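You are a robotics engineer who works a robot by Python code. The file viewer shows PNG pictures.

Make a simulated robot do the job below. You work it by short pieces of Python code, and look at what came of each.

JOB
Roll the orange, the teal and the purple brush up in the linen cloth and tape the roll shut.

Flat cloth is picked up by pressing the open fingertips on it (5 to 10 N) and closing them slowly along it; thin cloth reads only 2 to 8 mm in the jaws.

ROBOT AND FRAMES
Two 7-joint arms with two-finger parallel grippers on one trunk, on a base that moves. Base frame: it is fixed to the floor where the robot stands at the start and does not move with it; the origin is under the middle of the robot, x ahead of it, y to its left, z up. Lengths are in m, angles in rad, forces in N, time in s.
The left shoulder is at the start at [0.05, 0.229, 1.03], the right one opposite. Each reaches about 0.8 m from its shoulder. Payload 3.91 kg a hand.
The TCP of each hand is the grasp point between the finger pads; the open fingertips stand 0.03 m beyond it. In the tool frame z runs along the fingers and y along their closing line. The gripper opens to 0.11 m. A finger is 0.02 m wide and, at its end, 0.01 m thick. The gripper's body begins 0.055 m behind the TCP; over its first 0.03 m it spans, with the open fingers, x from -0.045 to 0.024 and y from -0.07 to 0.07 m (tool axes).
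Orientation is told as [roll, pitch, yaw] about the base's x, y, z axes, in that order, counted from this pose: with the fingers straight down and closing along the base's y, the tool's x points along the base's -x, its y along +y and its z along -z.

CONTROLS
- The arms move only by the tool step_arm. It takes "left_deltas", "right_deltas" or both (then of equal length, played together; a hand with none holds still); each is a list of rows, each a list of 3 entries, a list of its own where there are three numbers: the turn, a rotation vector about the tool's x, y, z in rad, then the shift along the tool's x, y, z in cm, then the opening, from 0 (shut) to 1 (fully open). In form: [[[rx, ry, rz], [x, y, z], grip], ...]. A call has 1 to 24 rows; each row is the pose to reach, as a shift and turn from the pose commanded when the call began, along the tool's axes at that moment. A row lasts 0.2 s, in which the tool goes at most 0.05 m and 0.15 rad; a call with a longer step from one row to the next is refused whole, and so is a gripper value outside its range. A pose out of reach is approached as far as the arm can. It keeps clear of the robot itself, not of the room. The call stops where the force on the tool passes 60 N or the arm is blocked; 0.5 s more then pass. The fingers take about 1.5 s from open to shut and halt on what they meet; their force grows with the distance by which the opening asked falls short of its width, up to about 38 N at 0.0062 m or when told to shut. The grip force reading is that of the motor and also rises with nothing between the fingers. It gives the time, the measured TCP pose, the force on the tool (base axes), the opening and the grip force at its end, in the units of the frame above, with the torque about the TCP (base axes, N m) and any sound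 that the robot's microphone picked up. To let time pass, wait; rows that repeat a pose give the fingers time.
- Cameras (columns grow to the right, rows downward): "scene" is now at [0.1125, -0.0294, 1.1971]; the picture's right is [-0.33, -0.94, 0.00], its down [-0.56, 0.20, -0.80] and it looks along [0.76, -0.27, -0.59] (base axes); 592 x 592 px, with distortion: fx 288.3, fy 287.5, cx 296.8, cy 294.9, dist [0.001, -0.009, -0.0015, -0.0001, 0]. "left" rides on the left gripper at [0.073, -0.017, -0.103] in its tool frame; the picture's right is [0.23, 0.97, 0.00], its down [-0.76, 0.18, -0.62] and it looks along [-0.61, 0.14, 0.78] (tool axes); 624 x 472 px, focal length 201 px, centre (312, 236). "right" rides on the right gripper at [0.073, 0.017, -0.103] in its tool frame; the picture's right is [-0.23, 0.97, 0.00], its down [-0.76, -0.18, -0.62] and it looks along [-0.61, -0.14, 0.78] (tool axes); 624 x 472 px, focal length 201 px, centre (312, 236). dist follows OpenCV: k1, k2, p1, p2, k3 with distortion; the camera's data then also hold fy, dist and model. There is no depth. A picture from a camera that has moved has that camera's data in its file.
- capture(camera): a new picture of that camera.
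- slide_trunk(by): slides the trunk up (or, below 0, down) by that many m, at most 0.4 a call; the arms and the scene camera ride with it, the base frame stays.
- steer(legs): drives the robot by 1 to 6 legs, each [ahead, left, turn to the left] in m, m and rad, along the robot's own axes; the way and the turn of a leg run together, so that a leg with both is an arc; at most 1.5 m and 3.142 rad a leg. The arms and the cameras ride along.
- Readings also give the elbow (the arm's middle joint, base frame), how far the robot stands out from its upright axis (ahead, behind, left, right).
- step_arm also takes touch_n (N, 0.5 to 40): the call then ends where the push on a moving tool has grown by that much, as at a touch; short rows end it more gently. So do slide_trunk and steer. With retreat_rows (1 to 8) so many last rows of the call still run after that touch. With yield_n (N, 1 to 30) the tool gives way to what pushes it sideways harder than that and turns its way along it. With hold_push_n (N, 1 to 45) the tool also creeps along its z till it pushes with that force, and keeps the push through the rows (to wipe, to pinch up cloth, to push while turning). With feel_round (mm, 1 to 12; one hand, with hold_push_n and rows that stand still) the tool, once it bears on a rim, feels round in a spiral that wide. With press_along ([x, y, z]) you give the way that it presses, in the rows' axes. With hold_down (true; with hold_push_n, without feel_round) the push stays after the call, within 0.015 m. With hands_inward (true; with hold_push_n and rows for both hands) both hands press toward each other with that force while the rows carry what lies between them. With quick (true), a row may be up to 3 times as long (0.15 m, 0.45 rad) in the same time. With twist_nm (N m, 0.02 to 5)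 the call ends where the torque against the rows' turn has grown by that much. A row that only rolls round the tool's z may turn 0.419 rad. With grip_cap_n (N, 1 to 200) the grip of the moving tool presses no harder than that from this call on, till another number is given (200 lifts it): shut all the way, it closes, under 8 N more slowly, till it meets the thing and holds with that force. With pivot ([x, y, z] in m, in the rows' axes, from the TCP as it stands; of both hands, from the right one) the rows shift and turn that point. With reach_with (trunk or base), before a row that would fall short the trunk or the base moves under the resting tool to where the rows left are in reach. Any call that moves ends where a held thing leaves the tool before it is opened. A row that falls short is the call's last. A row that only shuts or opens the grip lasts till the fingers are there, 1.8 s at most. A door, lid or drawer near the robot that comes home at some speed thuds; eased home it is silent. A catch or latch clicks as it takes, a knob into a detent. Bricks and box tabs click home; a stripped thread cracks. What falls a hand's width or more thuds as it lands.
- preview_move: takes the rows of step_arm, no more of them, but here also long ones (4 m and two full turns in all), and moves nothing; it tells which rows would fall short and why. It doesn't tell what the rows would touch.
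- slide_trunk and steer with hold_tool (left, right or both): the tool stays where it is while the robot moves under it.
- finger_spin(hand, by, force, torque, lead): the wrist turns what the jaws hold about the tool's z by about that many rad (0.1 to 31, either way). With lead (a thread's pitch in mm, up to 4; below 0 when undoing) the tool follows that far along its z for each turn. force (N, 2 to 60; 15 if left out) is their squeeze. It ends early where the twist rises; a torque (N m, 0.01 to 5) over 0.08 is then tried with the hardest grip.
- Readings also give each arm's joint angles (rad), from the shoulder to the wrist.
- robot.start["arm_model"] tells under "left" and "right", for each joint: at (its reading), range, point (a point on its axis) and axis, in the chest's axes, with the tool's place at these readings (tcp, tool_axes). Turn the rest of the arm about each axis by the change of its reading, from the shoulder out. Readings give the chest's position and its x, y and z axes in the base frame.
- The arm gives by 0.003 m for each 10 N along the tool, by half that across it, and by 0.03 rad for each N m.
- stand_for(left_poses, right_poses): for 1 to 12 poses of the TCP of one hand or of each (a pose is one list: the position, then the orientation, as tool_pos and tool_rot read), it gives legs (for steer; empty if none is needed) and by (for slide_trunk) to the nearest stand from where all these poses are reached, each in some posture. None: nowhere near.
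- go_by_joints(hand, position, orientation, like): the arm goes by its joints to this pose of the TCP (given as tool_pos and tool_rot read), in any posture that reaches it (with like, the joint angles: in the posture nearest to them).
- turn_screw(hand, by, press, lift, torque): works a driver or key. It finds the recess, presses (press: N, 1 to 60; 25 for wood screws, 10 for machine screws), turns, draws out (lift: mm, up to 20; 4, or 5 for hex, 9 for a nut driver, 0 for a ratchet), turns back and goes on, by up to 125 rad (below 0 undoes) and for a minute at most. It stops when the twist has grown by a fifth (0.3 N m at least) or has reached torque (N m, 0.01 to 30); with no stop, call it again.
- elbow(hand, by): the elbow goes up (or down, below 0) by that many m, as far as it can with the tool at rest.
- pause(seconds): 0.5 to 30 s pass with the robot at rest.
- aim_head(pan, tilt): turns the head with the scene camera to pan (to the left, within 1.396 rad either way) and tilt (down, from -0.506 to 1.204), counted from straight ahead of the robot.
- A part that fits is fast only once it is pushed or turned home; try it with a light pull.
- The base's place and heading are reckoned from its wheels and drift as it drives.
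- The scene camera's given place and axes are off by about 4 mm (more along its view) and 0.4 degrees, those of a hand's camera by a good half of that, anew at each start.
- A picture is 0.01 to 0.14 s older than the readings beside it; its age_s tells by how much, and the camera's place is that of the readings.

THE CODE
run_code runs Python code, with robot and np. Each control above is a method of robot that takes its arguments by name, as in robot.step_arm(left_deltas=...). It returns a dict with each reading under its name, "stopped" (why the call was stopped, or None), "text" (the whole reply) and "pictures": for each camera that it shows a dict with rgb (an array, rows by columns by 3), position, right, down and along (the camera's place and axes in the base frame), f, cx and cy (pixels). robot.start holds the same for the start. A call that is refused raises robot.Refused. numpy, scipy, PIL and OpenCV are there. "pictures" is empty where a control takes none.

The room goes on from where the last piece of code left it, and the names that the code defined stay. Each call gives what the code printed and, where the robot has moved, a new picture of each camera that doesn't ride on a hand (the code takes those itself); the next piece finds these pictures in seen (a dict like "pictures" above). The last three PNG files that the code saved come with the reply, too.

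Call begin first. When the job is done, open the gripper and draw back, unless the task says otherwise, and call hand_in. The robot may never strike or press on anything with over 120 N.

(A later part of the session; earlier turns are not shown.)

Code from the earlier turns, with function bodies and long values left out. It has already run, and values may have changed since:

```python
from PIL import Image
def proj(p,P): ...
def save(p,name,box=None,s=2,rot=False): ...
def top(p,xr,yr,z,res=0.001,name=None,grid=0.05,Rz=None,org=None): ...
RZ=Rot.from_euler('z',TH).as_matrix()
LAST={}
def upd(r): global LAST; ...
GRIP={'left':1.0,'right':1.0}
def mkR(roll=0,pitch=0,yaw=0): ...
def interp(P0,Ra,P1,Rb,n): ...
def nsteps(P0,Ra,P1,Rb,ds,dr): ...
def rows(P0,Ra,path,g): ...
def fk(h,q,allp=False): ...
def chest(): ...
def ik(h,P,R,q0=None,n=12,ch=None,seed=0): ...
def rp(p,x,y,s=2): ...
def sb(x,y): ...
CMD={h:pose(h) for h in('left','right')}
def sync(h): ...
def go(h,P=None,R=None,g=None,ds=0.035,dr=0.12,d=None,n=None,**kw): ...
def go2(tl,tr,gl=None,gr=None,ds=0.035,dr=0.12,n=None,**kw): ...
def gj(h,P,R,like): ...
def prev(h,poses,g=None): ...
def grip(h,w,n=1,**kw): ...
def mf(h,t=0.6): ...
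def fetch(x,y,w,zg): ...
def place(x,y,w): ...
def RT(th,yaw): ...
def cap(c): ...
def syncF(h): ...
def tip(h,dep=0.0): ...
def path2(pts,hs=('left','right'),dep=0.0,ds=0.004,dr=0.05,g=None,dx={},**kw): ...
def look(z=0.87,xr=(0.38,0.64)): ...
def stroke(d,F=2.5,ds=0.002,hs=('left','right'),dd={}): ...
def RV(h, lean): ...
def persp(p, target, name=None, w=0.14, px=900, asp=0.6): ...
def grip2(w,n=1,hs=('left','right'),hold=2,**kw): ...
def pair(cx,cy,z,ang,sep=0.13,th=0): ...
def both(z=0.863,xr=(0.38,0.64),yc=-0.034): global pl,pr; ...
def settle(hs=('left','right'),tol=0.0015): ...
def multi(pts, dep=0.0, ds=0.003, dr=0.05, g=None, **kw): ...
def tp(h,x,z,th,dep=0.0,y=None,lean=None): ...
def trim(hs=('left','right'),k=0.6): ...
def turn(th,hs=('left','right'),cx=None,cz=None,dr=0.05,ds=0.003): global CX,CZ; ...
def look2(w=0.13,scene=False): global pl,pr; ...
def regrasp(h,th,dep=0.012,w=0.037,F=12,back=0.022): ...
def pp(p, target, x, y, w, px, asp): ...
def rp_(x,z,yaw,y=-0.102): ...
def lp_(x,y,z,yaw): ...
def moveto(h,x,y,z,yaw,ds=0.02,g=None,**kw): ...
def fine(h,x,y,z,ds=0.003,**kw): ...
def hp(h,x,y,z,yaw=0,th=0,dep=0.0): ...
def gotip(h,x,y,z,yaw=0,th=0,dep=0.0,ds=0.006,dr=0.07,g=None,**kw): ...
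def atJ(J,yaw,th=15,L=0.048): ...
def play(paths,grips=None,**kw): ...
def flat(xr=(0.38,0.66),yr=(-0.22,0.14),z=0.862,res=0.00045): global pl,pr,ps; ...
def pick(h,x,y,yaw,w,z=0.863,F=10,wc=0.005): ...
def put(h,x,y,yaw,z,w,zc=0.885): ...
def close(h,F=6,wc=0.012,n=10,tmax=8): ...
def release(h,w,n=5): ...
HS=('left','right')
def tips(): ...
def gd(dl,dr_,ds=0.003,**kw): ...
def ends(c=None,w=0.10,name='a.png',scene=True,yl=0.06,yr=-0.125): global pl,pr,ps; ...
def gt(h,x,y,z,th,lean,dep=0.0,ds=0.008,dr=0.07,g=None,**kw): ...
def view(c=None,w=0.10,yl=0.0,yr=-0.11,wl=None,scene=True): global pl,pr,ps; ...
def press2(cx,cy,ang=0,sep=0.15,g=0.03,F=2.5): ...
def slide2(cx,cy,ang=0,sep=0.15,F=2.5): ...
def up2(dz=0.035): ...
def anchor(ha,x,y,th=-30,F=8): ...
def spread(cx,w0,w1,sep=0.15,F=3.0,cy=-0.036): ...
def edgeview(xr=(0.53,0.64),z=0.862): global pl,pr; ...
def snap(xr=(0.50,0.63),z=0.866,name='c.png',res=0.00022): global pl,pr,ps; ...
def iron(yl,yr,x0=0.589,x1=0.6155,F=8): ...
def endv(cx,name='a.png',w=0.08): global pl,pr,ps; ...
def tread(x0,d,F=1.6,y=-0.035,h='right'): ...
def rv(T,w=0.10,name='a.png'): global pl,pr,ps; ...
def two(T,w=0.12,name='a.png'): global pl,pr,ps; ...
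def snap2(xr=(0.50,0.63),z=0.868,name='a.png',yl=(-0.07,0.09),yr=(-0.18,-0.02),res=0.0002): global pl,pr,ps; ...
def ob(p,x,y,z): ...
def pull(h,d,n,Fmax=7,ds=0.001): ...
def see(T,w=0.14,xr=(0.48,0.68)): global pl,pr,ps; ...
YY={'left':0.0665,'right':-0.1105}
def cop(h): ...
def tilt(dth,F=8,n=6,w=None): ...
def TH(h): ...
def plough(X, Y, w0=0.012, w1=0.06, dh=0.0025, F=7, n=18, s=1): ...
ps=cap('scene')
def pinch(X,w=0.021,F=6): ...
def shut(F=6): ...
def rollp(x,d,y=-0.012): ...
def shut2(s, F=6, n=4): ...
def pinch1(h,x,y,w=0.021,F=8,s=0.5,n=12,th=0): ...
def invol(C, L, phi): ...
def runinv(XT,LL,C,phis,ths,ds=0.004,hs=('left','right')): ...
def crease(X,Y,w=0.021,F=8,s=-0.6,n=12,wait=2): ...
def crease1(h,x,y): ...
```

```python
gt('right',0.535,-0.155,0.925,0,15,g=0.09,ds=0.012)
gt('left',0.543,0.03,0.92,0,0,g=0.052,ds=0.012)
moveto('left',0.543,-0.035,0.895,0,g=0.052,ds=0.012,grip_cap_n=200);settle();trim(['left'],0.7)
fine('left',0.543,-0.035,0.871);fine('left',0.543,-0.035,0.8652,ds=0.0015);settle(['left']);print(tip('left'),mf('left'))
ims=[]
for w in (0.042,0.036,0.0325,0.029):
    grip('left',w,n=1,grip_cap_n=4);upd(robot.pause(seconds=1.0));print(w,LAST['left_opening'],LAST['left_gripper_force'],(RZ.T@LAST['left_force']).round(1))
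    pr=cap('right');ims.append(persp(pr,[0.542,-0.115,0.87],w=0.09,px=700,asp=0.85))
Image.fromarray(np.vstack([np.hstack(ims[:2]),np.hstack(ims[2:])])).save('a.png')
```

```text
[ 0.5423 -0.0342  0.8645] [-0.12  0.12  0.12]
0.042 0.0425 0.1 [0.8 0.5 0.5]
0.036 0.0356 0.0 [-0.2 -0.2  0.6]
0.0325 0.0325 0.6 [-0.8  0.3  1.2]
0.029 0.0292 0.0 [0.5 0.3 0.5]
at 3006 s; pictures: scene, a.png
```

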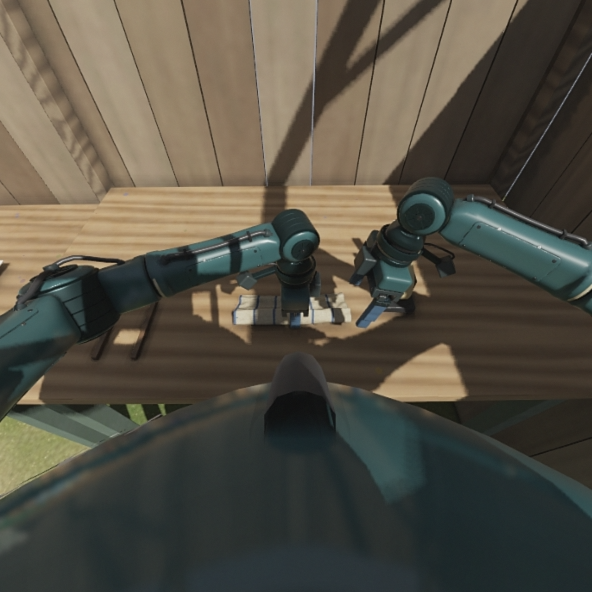

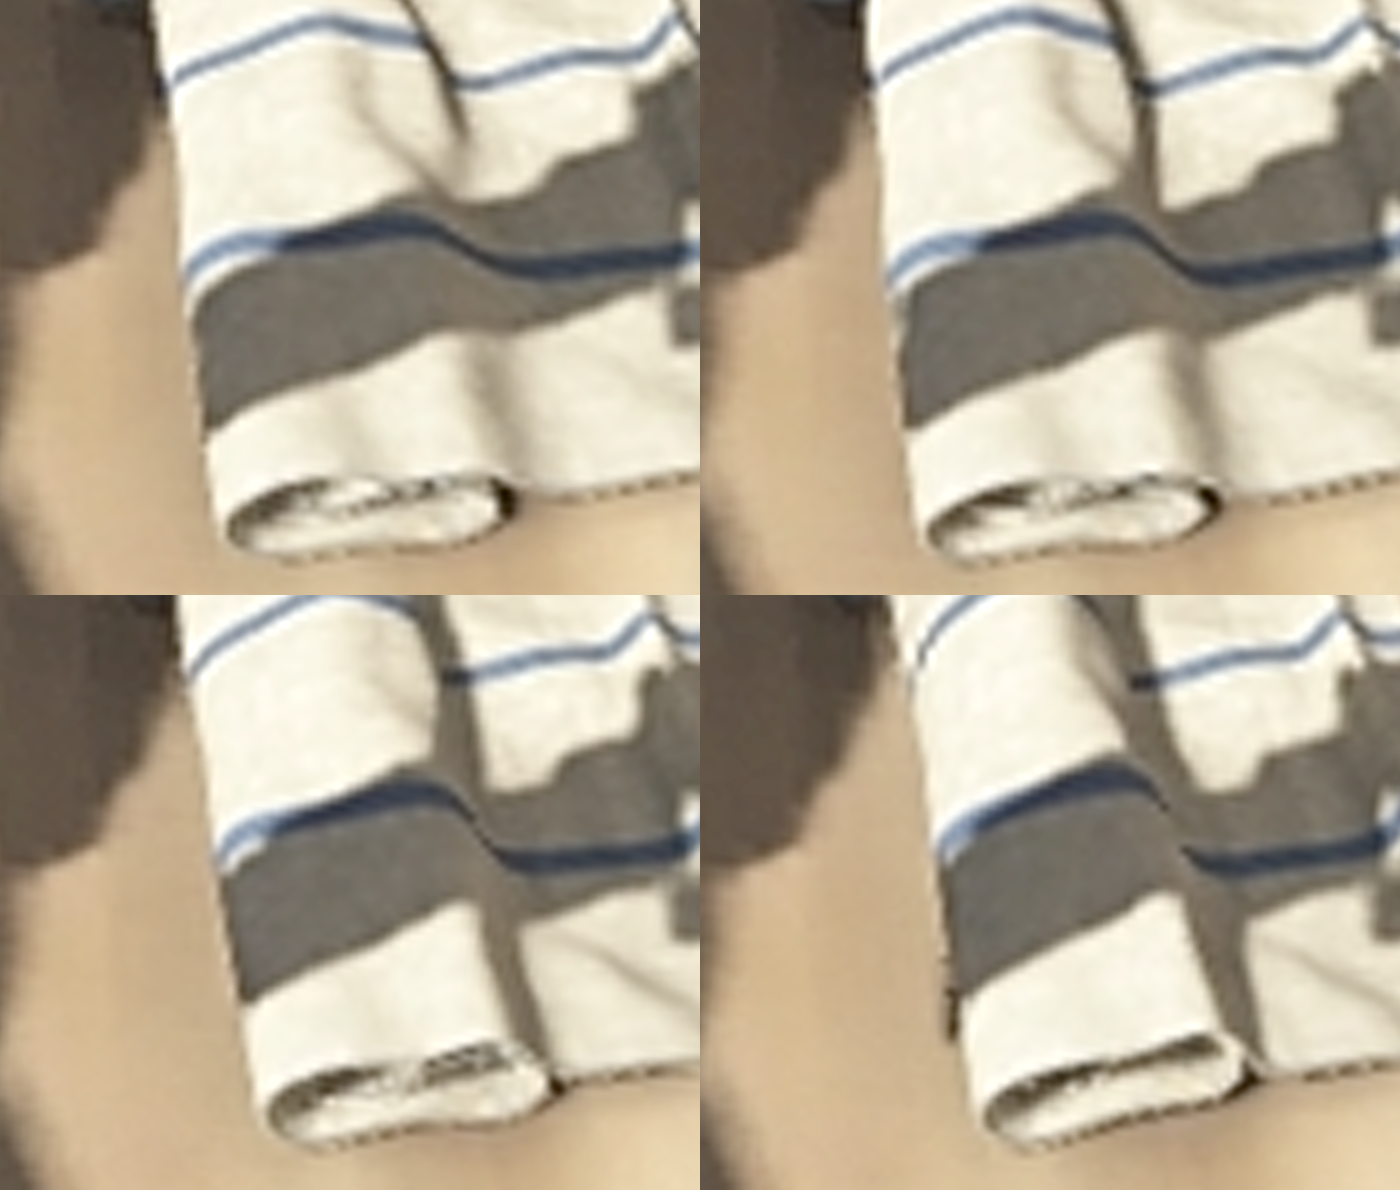

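```python
ims=[]
for w in (0.0258,0.0225):
    grip('left',w,n=1,grip_cap_n=4);upd(robot.pause(seconds=1.0));print(w,LAST['left_opening'],LAST['left_gripper_force'],(RZ.T@LAST['left_force']).round(1))
    pr=cap('right');ims.append(persp(pr,[0.542,-0.115,0.87],w=0.08,px=700,asp=1.0))
Image.fromarray(np.hstack(ims)).save('a.png')
endv(0.542,name='b.png')
```

```text
0.0258 0.0249 0.4 [-0.3 -0.5 -0.4]
0.0225 0.0252 0.4 [0.4 0.2 0. ]
at 3010 s; pictures: scene, a.png, b.png
```

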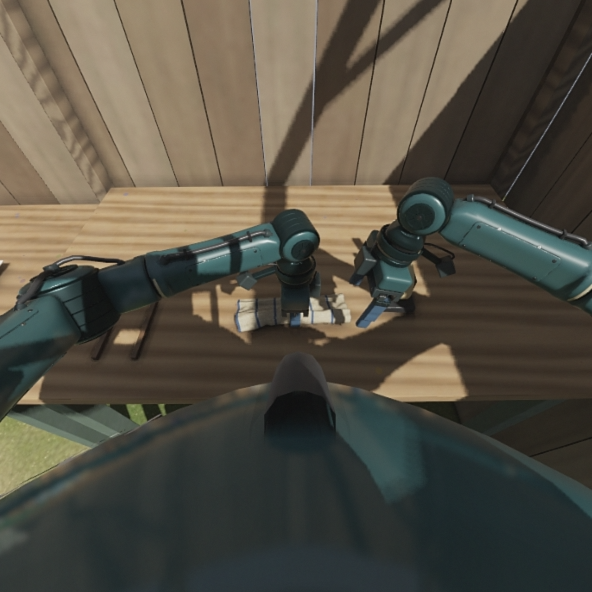

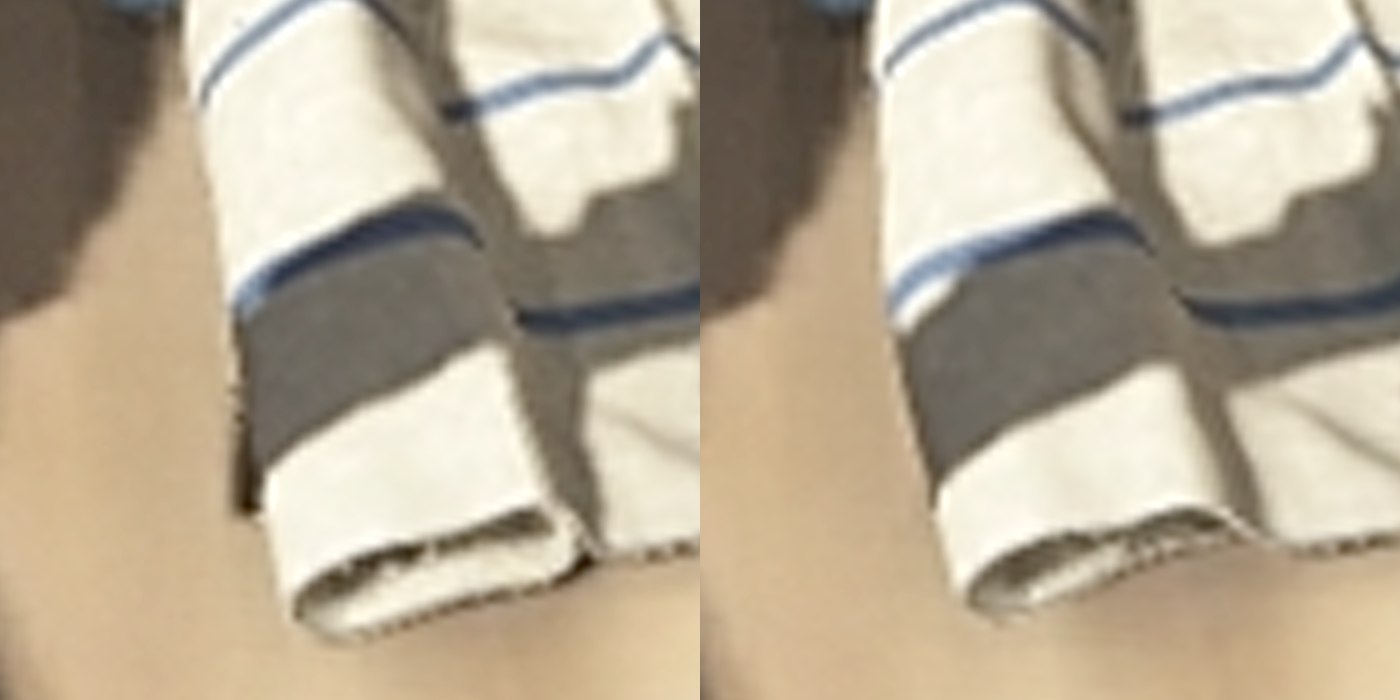

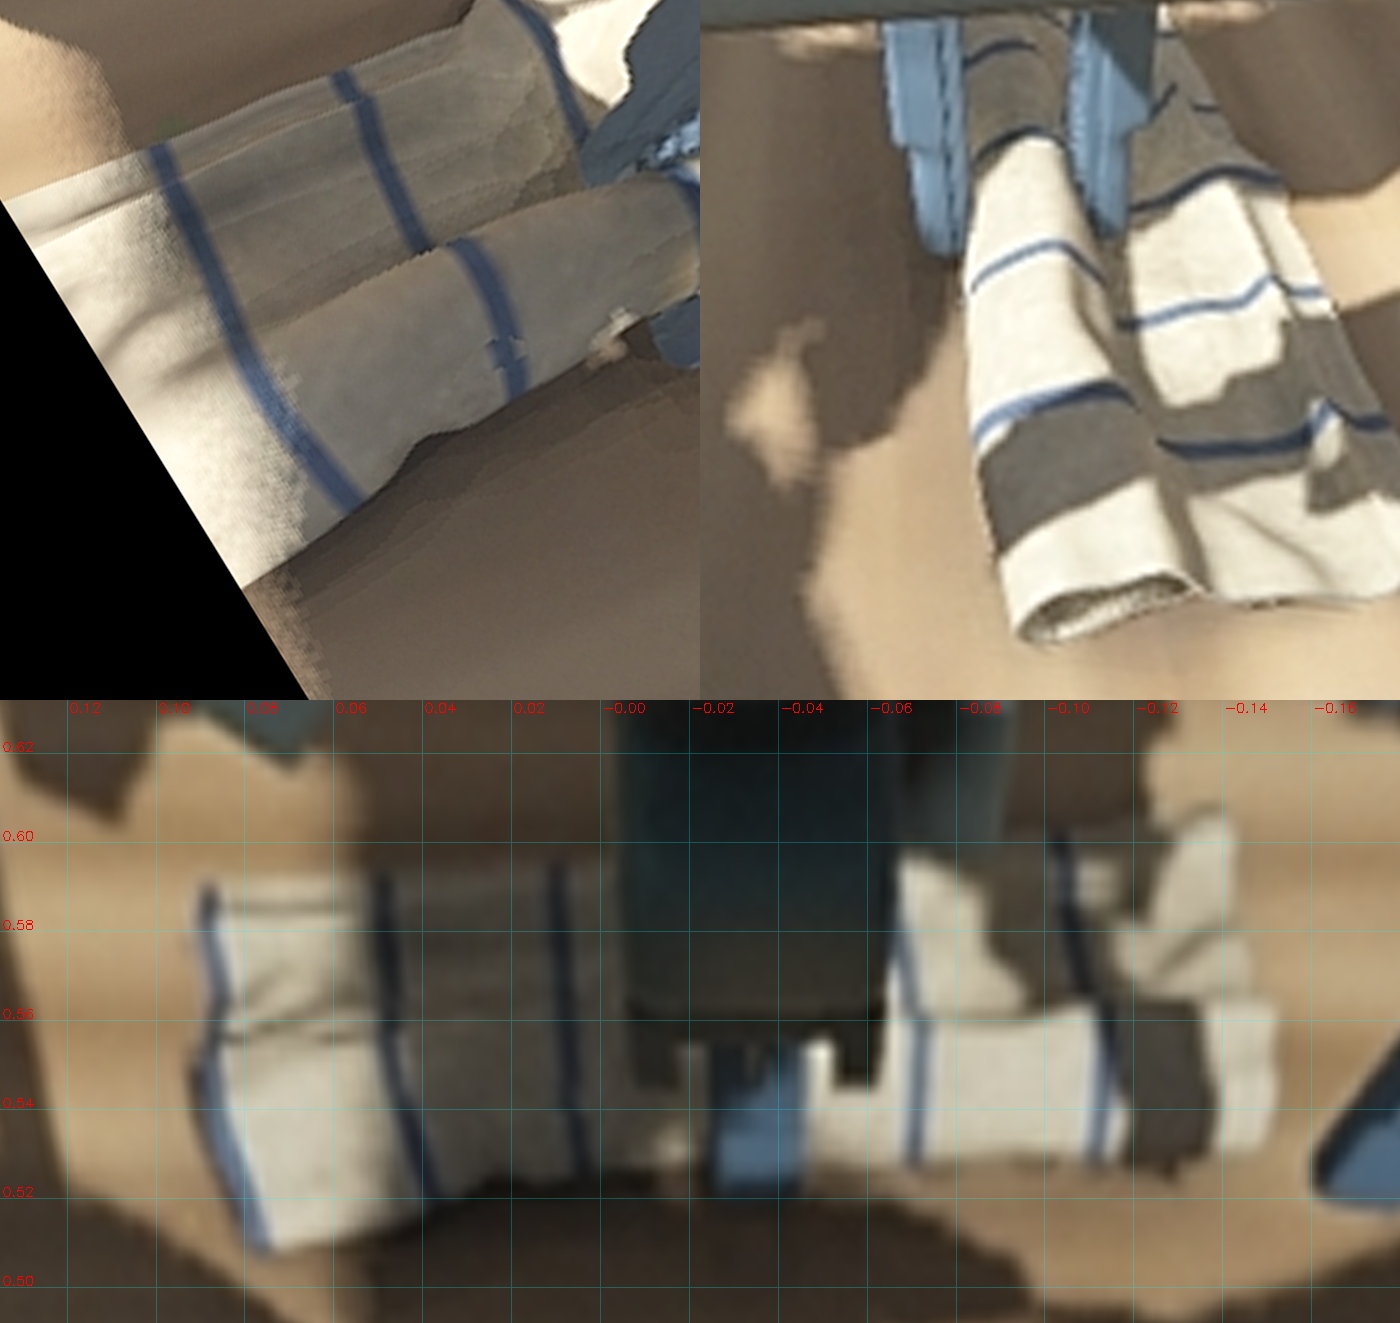

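```python
upd(robot.pause(seconds=1.0));print(LAST['left_opening'],LAST['left_gripper_force'],mf('left'),tip('left'))
endv(0.542,name='b.png')
save(ps,'a.png',(220,280,370,345),9)
```

```text
0.0233 4.4 [0.24 0.06 0.13] [ 0.5422 -0.0341  0.8643]
at 3012 s; pictures: scene, b.png, a.png
```

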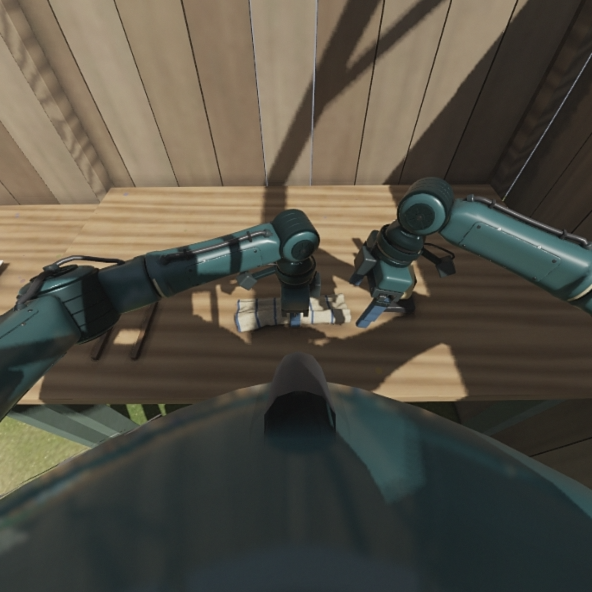

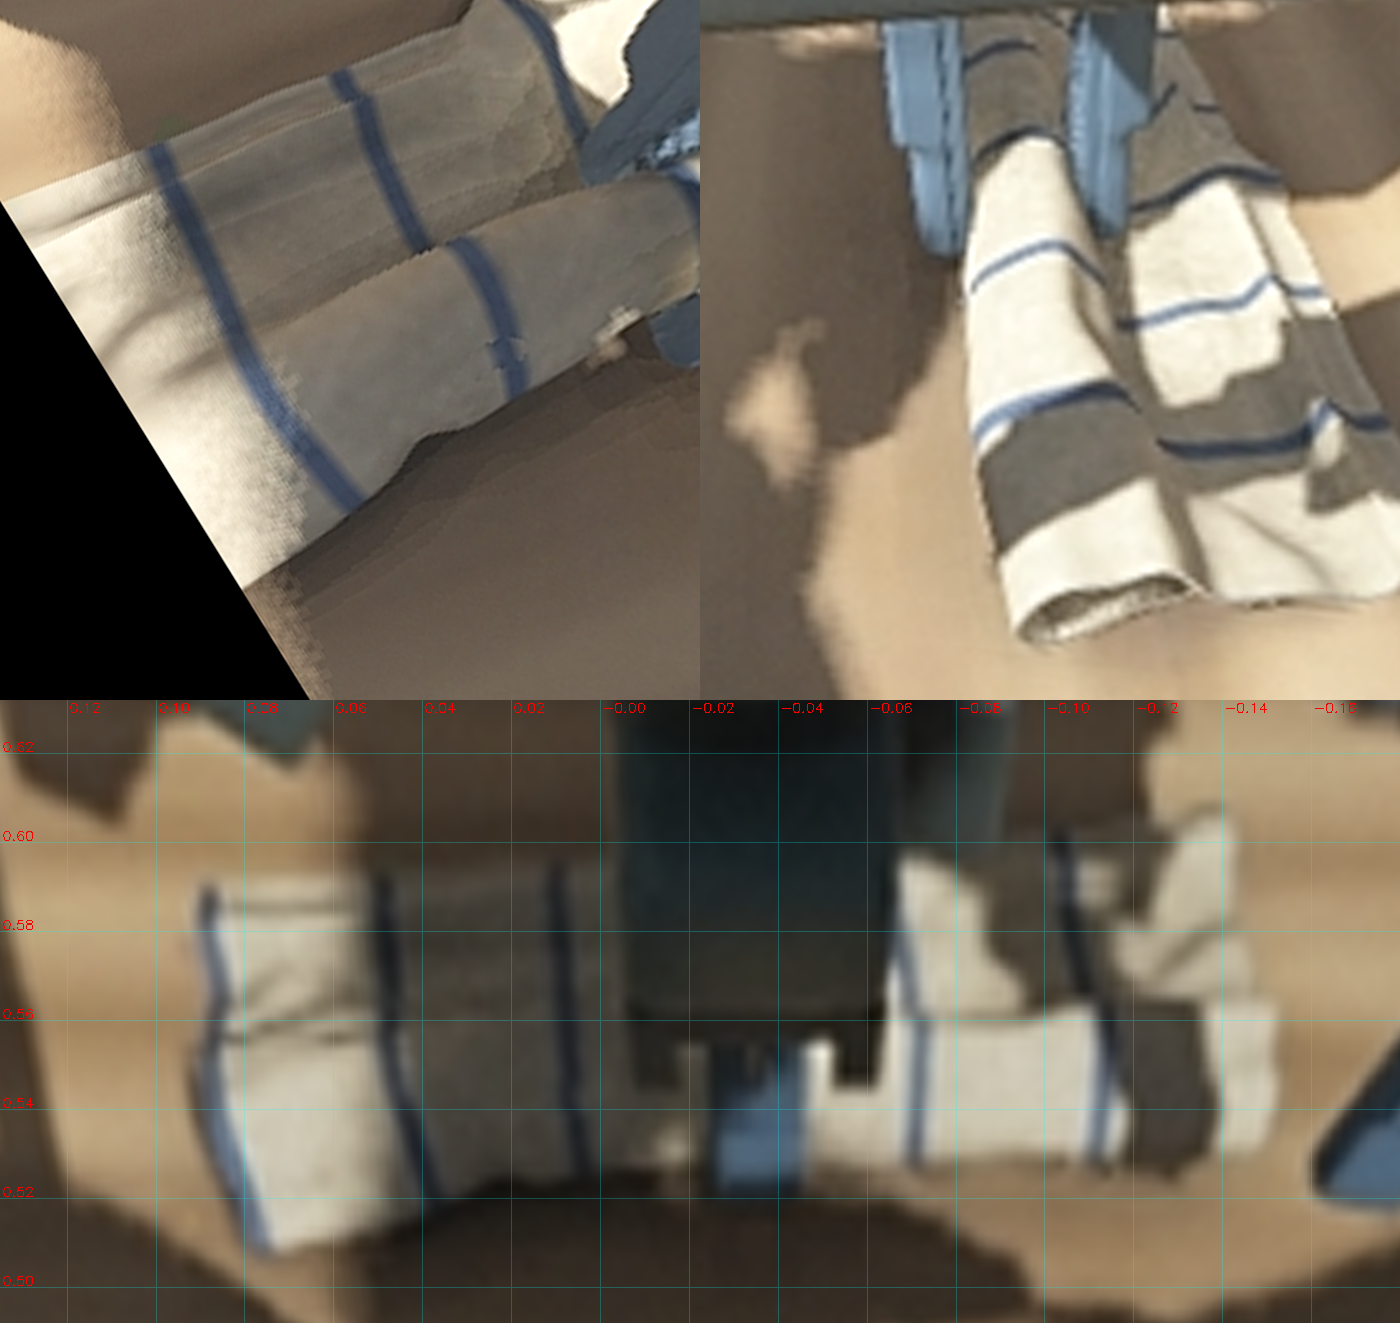

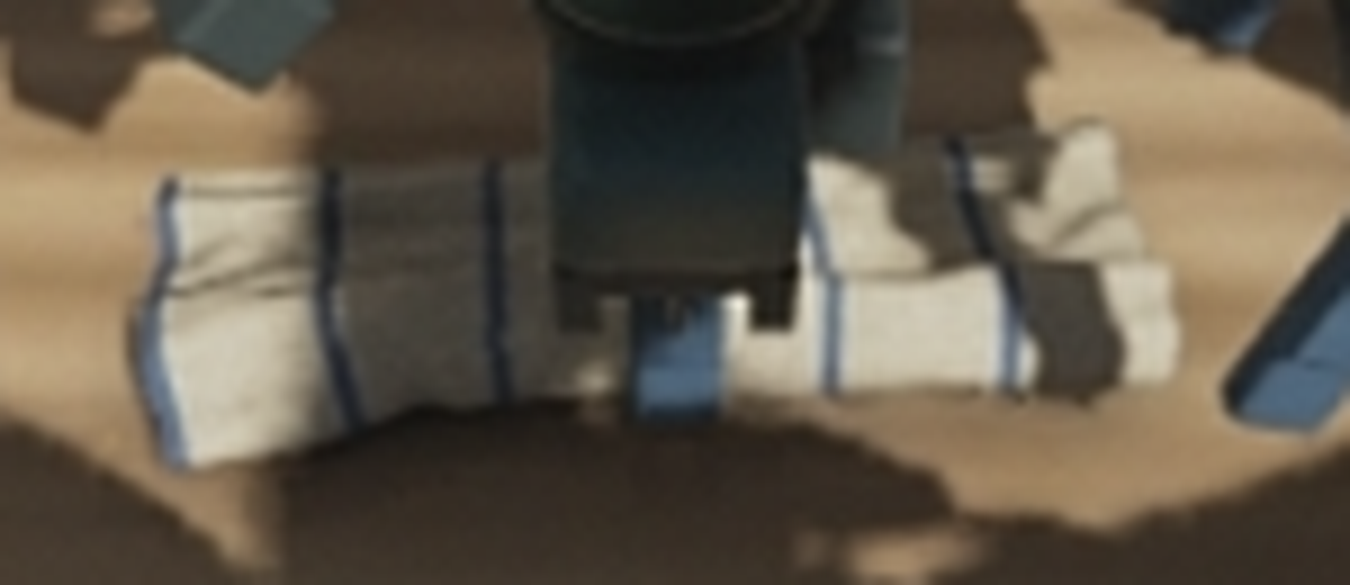

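```python
go('left',d=[0,0,0.02],ds=0.002);settle(['left']);print(LAST['left_opening'],LAST['left_gripper_force'],mf('left'))
go('left',d=[-0.0,0,0.03],ds=0.003)
go('left',d=[-0.06,0,0.02],ds=0.004);settle(['left']);print(tip('left'),LAST['left_opening'],LAST['left_gripper_force'])
gt('right',0.47,-0.185,0.94,0,15,g=0.105,ds=0.012)
gt('right',0.465,-0.185,0.935,0,60,g=0.105,ds=0.012);settle()
pr=cap('right');ps=cap('scene');pl=cap('left');print(pr['position'])
a=persp(pr,[0.485,-0.13,0.925],w=0.12,px=700,asp=1.0);b=persp(pl,[0.485,0.02,0.93],w=0.13,px=700,asp=1.0)
Image.fromarray(np.hstack([b,a])).save('a.png')
u,v=proj(ps,[0.482,-0.03,0.93]).astype(int);save(ps,'b.png',(u-100,v-40,u+100,v+40),7)
```

```text
0.0233 4.6 [ 0.19 -0.21 -0.29]
[ 0.4823 -0.035   0.9354] 0.0233 3.8
[ 0.44936689 -0.33524615  0.939685  ]
at 3027 s; pictures: scene, a.png, b.png
```

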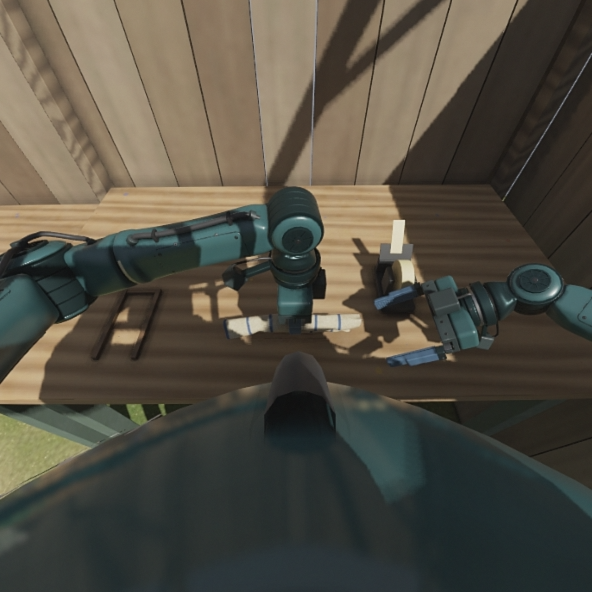

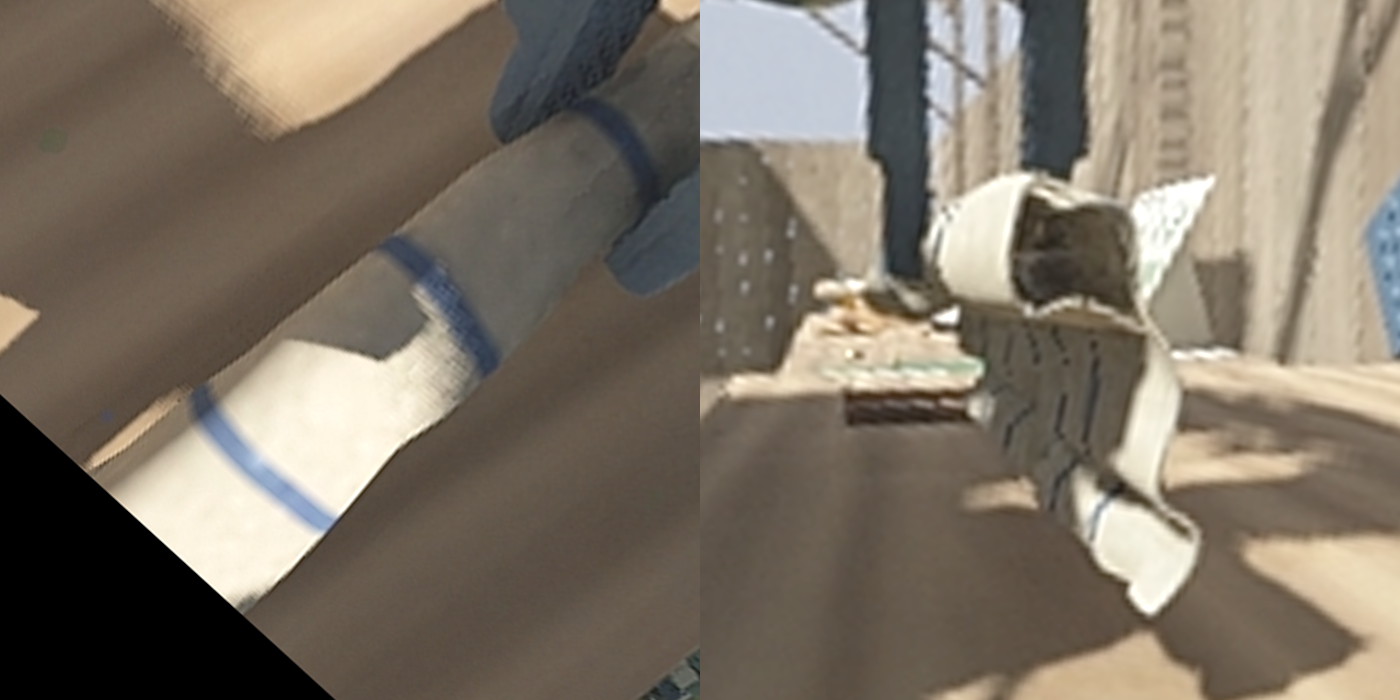

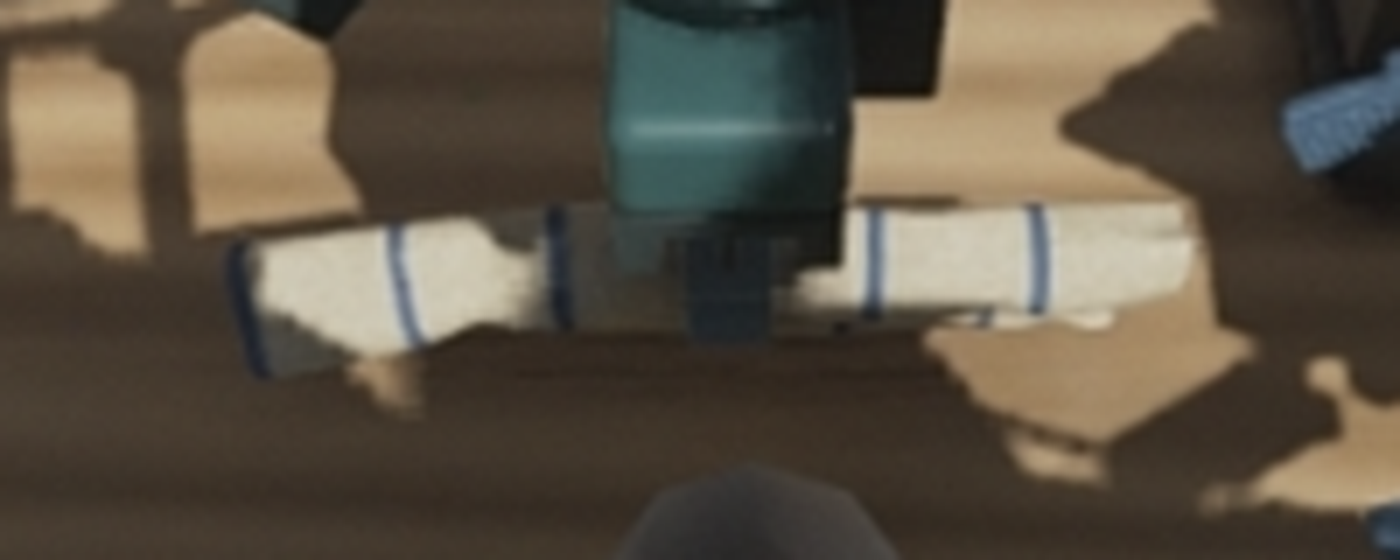

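```python
ims=[persp(pr,[0.487,-0.14,0.94],w=0.07,px=700,asp=1.0)]
gt('right',0.505,-0.175,0.965,0,50,g=0.105,ds=0.012);settle();pr=cap('right');print(pr['position'])
ims.append(persp(pr,[0.487,-0.135,0.94],w=0.08,px=700,asp=1.0))
gt('right',0.505,-0.165,0.985,0,15,g=0.105,ds=0.012);settle();pr=cap('right');print(pr['position'])
ims.append(persp(pr,[0.487,-0.12,0.94],w=0.09,px=700,asp=1.0))
gt('right',0.41,-0.165,0.965,0,40,g=0.105,ds=0.012);settle();pr=cap('right');print(pr['position'])
ims.append(persp(pr,[0.485,-0.11,0.935],w=0.11,px=700,asp=1.0))
Image.fromarray(np.vstack([np.hstack(ims[:2]),np.hstack(ims[2:])])).save('a.png')
```

```text
[ 0.49191614 -0.32212522  0.99628259]
[ 0.49113816 -0.26792169  1.09618841]
[ 0.39614155 -0.3038131   1.0216862 ]
at 3035 s; pictures: scene, a.png
```

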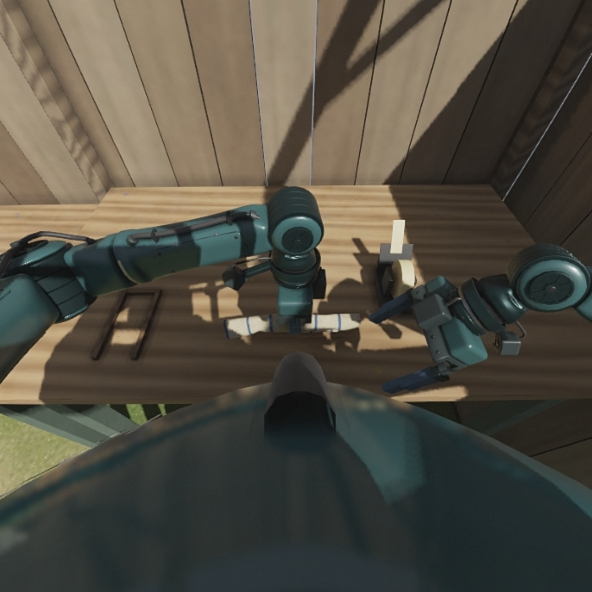

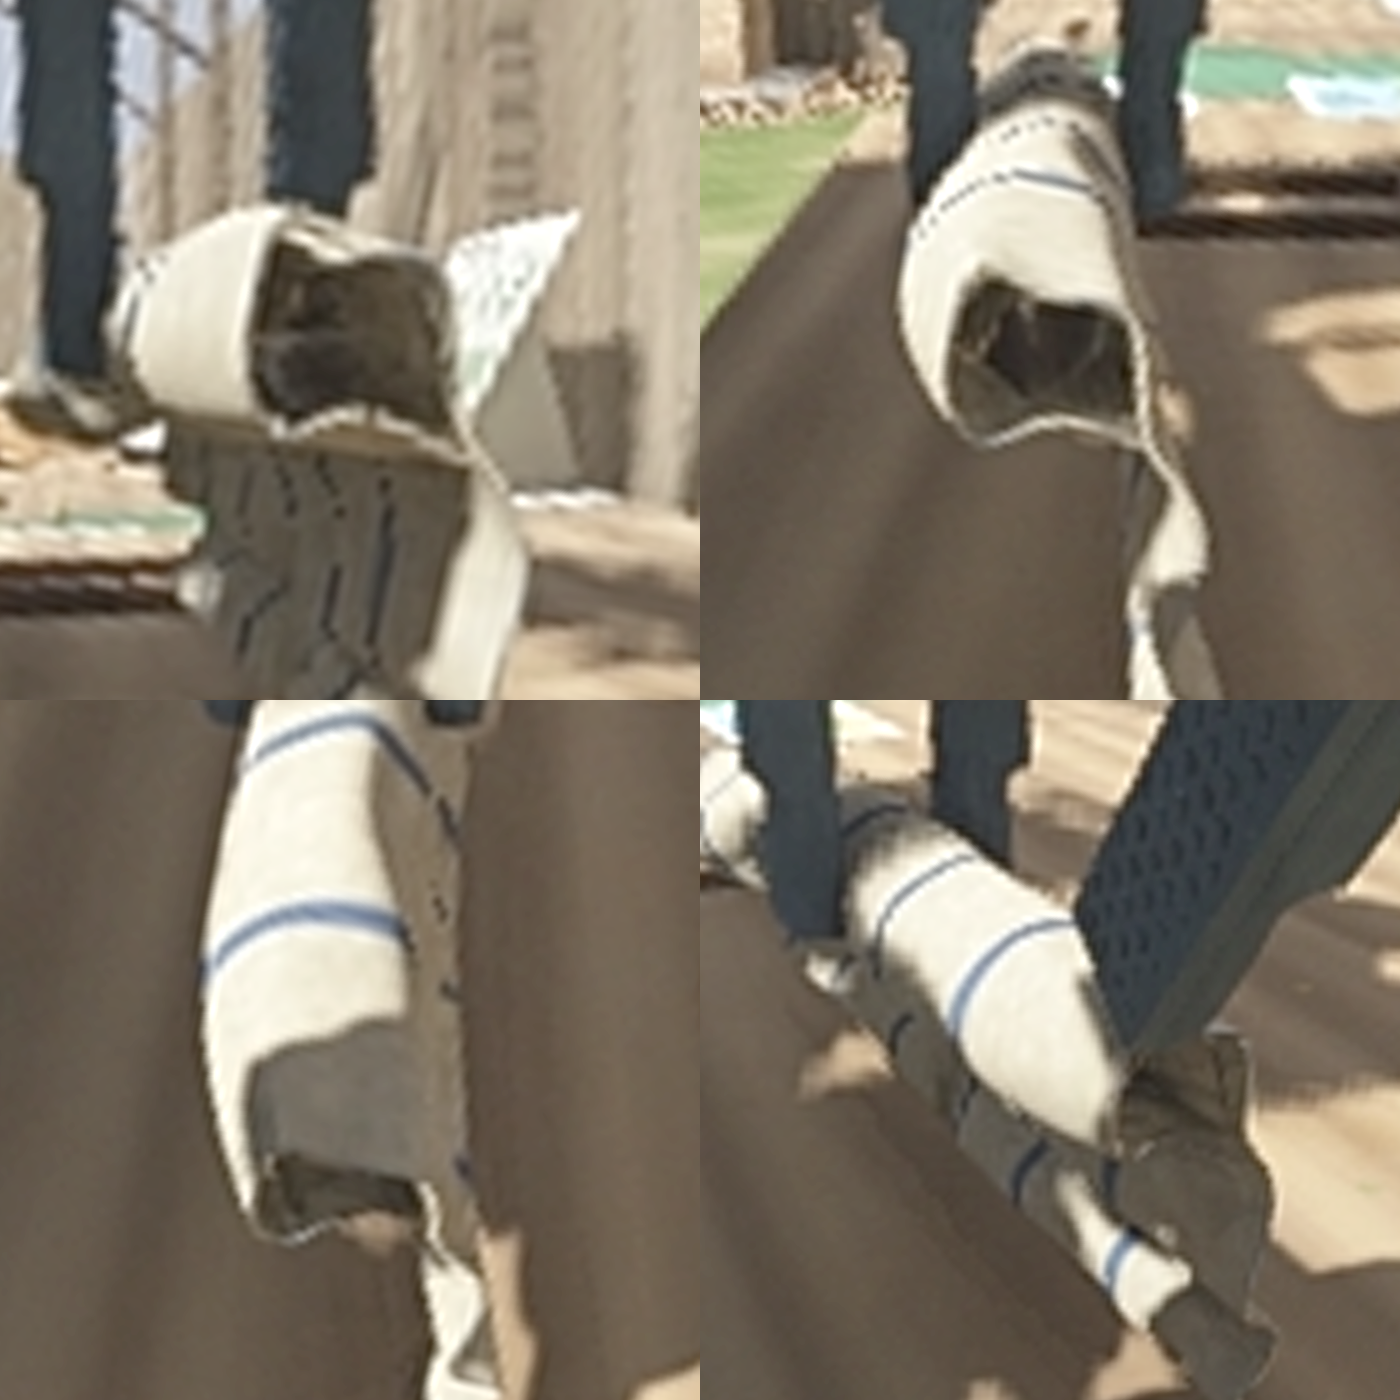

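```python
gt('right',0.46,-0.19,0.96,0,45,g=0.105,ds=0.012)
moveto('left',0.425,-0.033,0.925,0,ds=0.005)
moveto('left',0.430,-0.033,0.912,0,ds=0.003)
moveto('left',0.452,-0.033,0.895,0,ds=0.003)
gt('right',0.45,-0.185,0.925,0,55,g=0.105,ds=0.012);settle()
pr=cap('right');ims=[persp(pr,[0.455,-0.12,0.885],w=0.13,px=700,asp=0.8)]
moveto('left',0.478,-0.033,0.880,0,ds=0.003);settle(['left'])
pr=cap('right');ims.append(persp(pr,[0.475,-0.12,0.88],w=0.13,px=700,asp=0.8))
Image.fromarray(np.hstack(ims)).save('a.png')
ps=cap('scene');u,v=proj(ps,[0.475,-0.03,0.88]).astype(int);save(ps,'b.png',(u-90,v-35,u+90,v+45),7.5)
print(tip('left'),LAST['left_opening'],LAST['left_gripper_force'])
```

```text
[ 0.4779 -0.0324  0.8792] 0.0233 4.4
at 3047 s; pictures: scene, a.png, b.png
```

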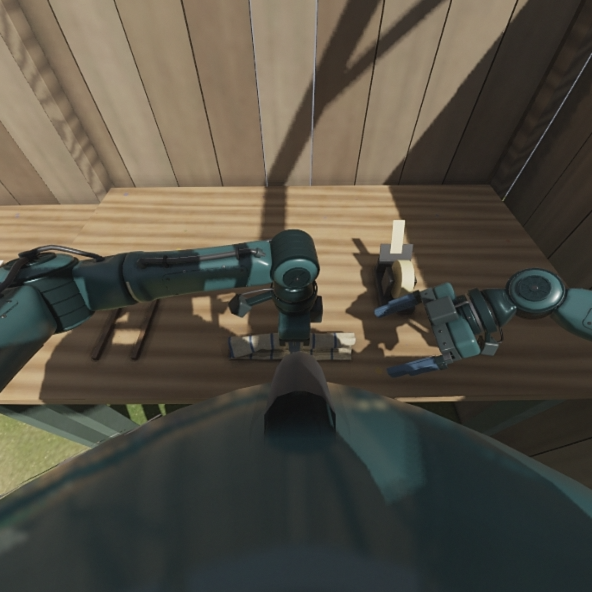

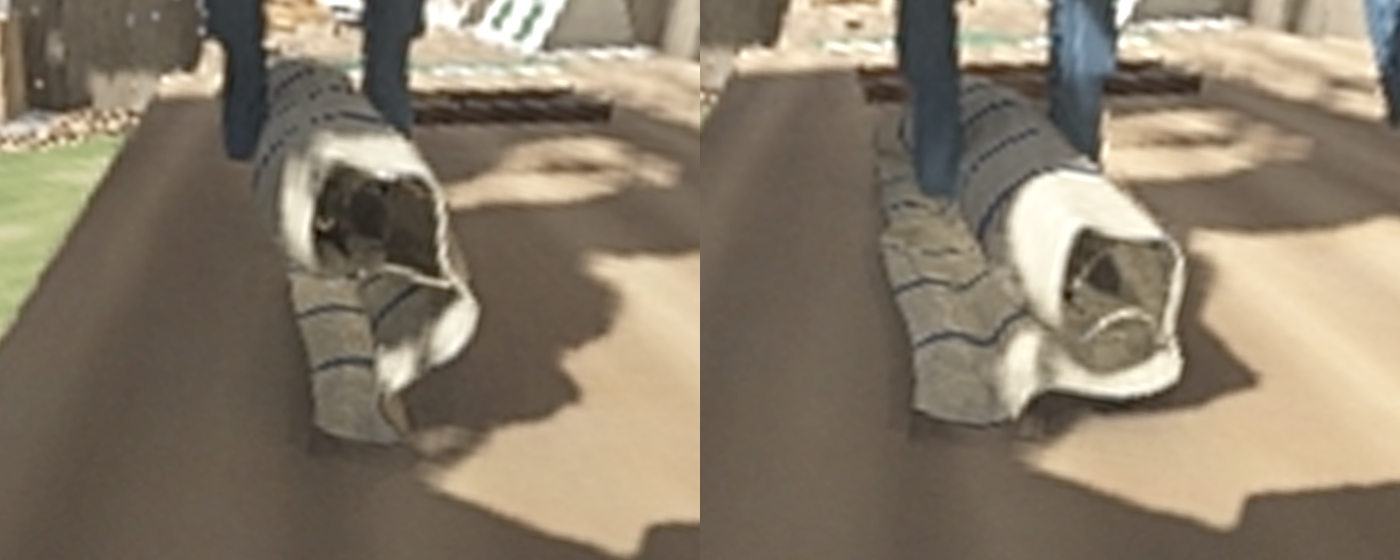

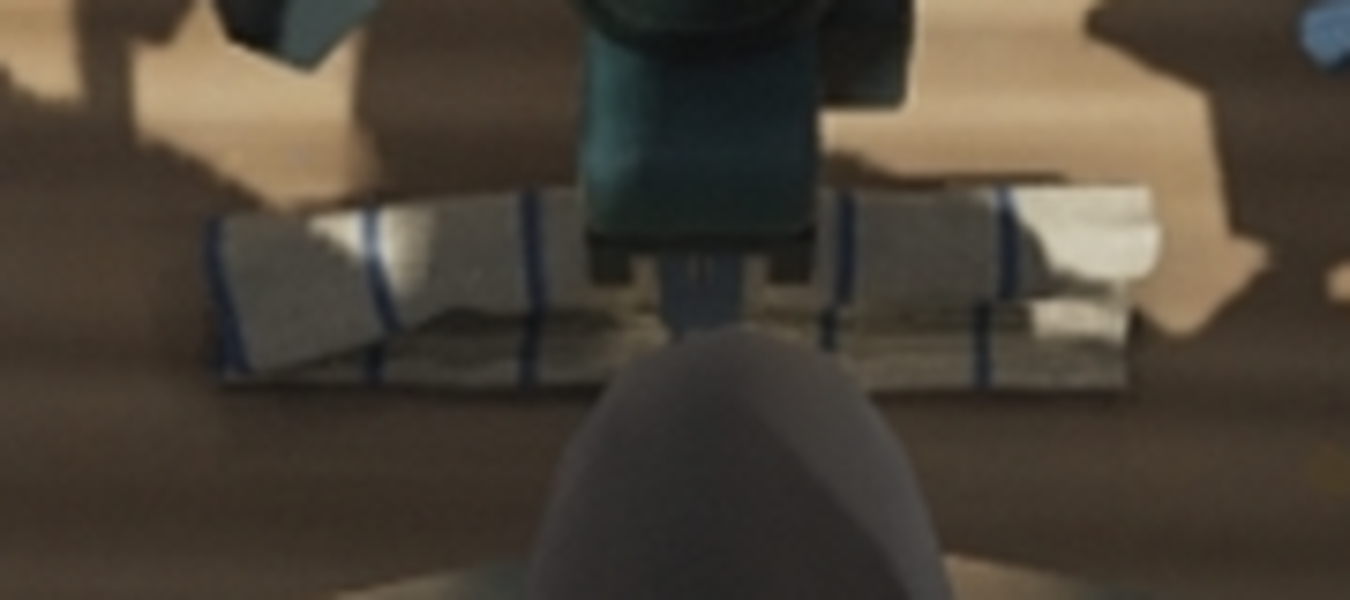

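```python
moveto('left',0.500,-0.033,0.8715,0,ds=0.002)
moveto('left',0.520,-0.033,0.8685,0,ds=0.002);settle(['left'])
go('left',d=[0.001,0,0.8652-tip('left')[2]],ds=0.0007,touch_n=1.2);settle(['left']);print(tip('left'),mf('left'),LAST['left_opening'])
gt('right',0.47,-0.185,0.92,0,55,g=0.105,ds=0.012);settle()
pr=cap('right');pl=cap('left');ps=cap('scene')
Image.fromarray(np.hstack([persp(pl,[0.512,0.03,0.872],w=0.13,px=700,asp=0.9),persp(pr,[0.512,-0.125,0.872],w=0.10,px=700,asp=0.9)])).save('a.png')
top(ps,(0.46,0.56),(-0.18,0.12),0.866,res=0.00022,grid=0.01,name='b.png')
```

```text
STOP: stopped in row 3 (left hand): the force on the tool changed by as much as was asked; the c
[ 0.5204 -0.0339  0.8671] [-0.49 -0.27  0.58] 0.0233
at 3057 s; pictures: scene, a.png, b.png
```

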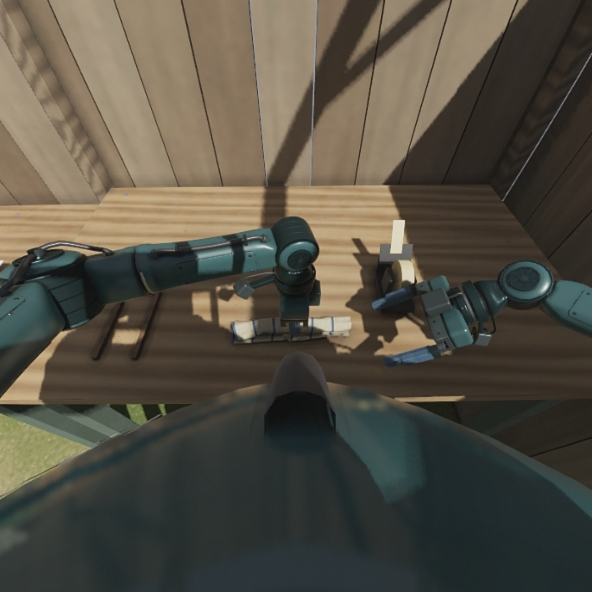

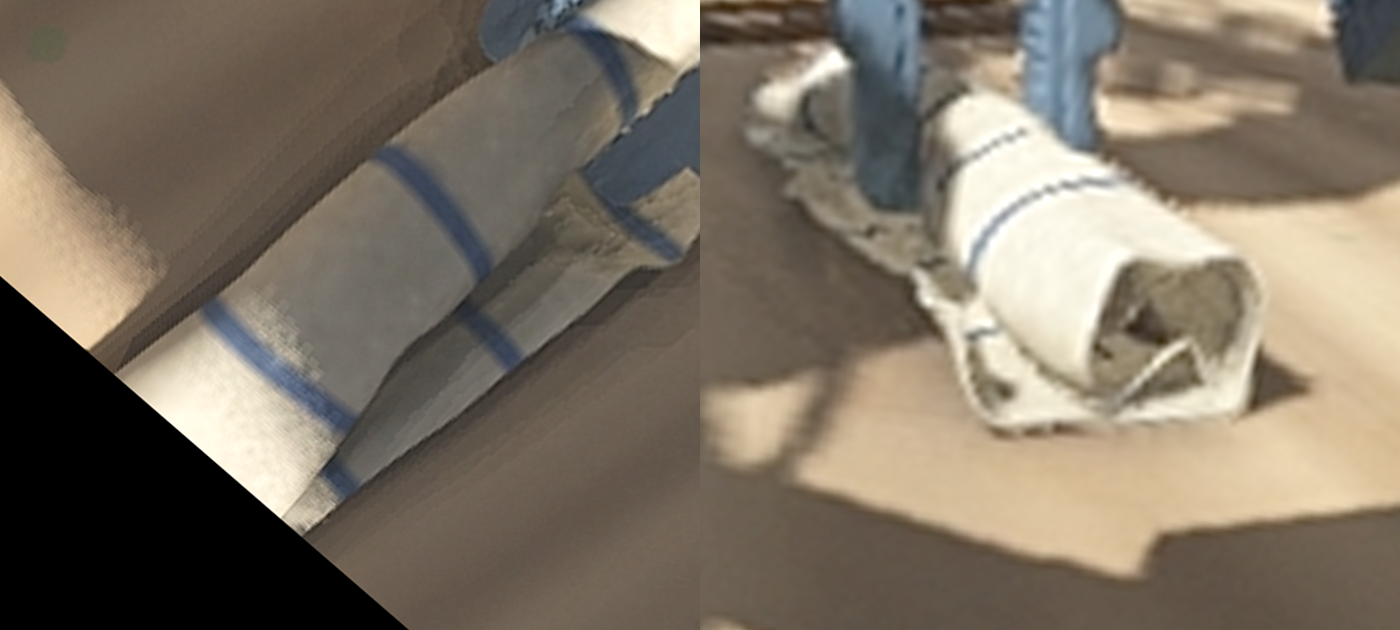

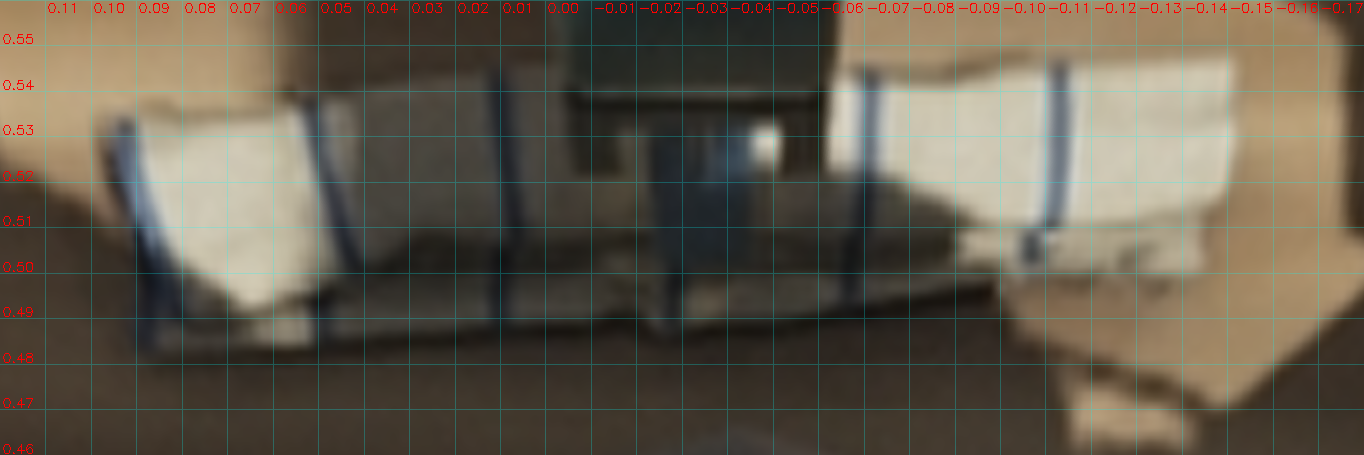

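```python
gt('right',0.49,-0.17,0.93,0,35,g=0.105,ds=0.012)
GRIP['left']=0.0225/0.11
grip('left',0.0275,n=1);upd(robot.pause(seconds=1.0));print(LAST['left_opening'])
grip('left',0.031,n=1);upd(robot.pause(seconds=1.0));print(LAST['left_opening'])
go('left',d=[0,0,0.035],ds=0.003);sync('left')
gt('left',0.52,0.06,0.925,0,0,g=0.10,ds=0.012)
gt('left',0.525,0.105,0.91,0,50,g=0.10,ds=0.012);settle()
ends(c=(0.513,0.872),w=0.085,scene=False,yl=0.08,yr=-0.13)
snap(xr=(0.46,0.56),z=0.866,res=0.00022);print(pl['position'])
```

```text
0.0274
0.0311
[0.50692559 0.25274936 0.94050385]
at 3070 s; pictures: scene, a.png, c.png
```

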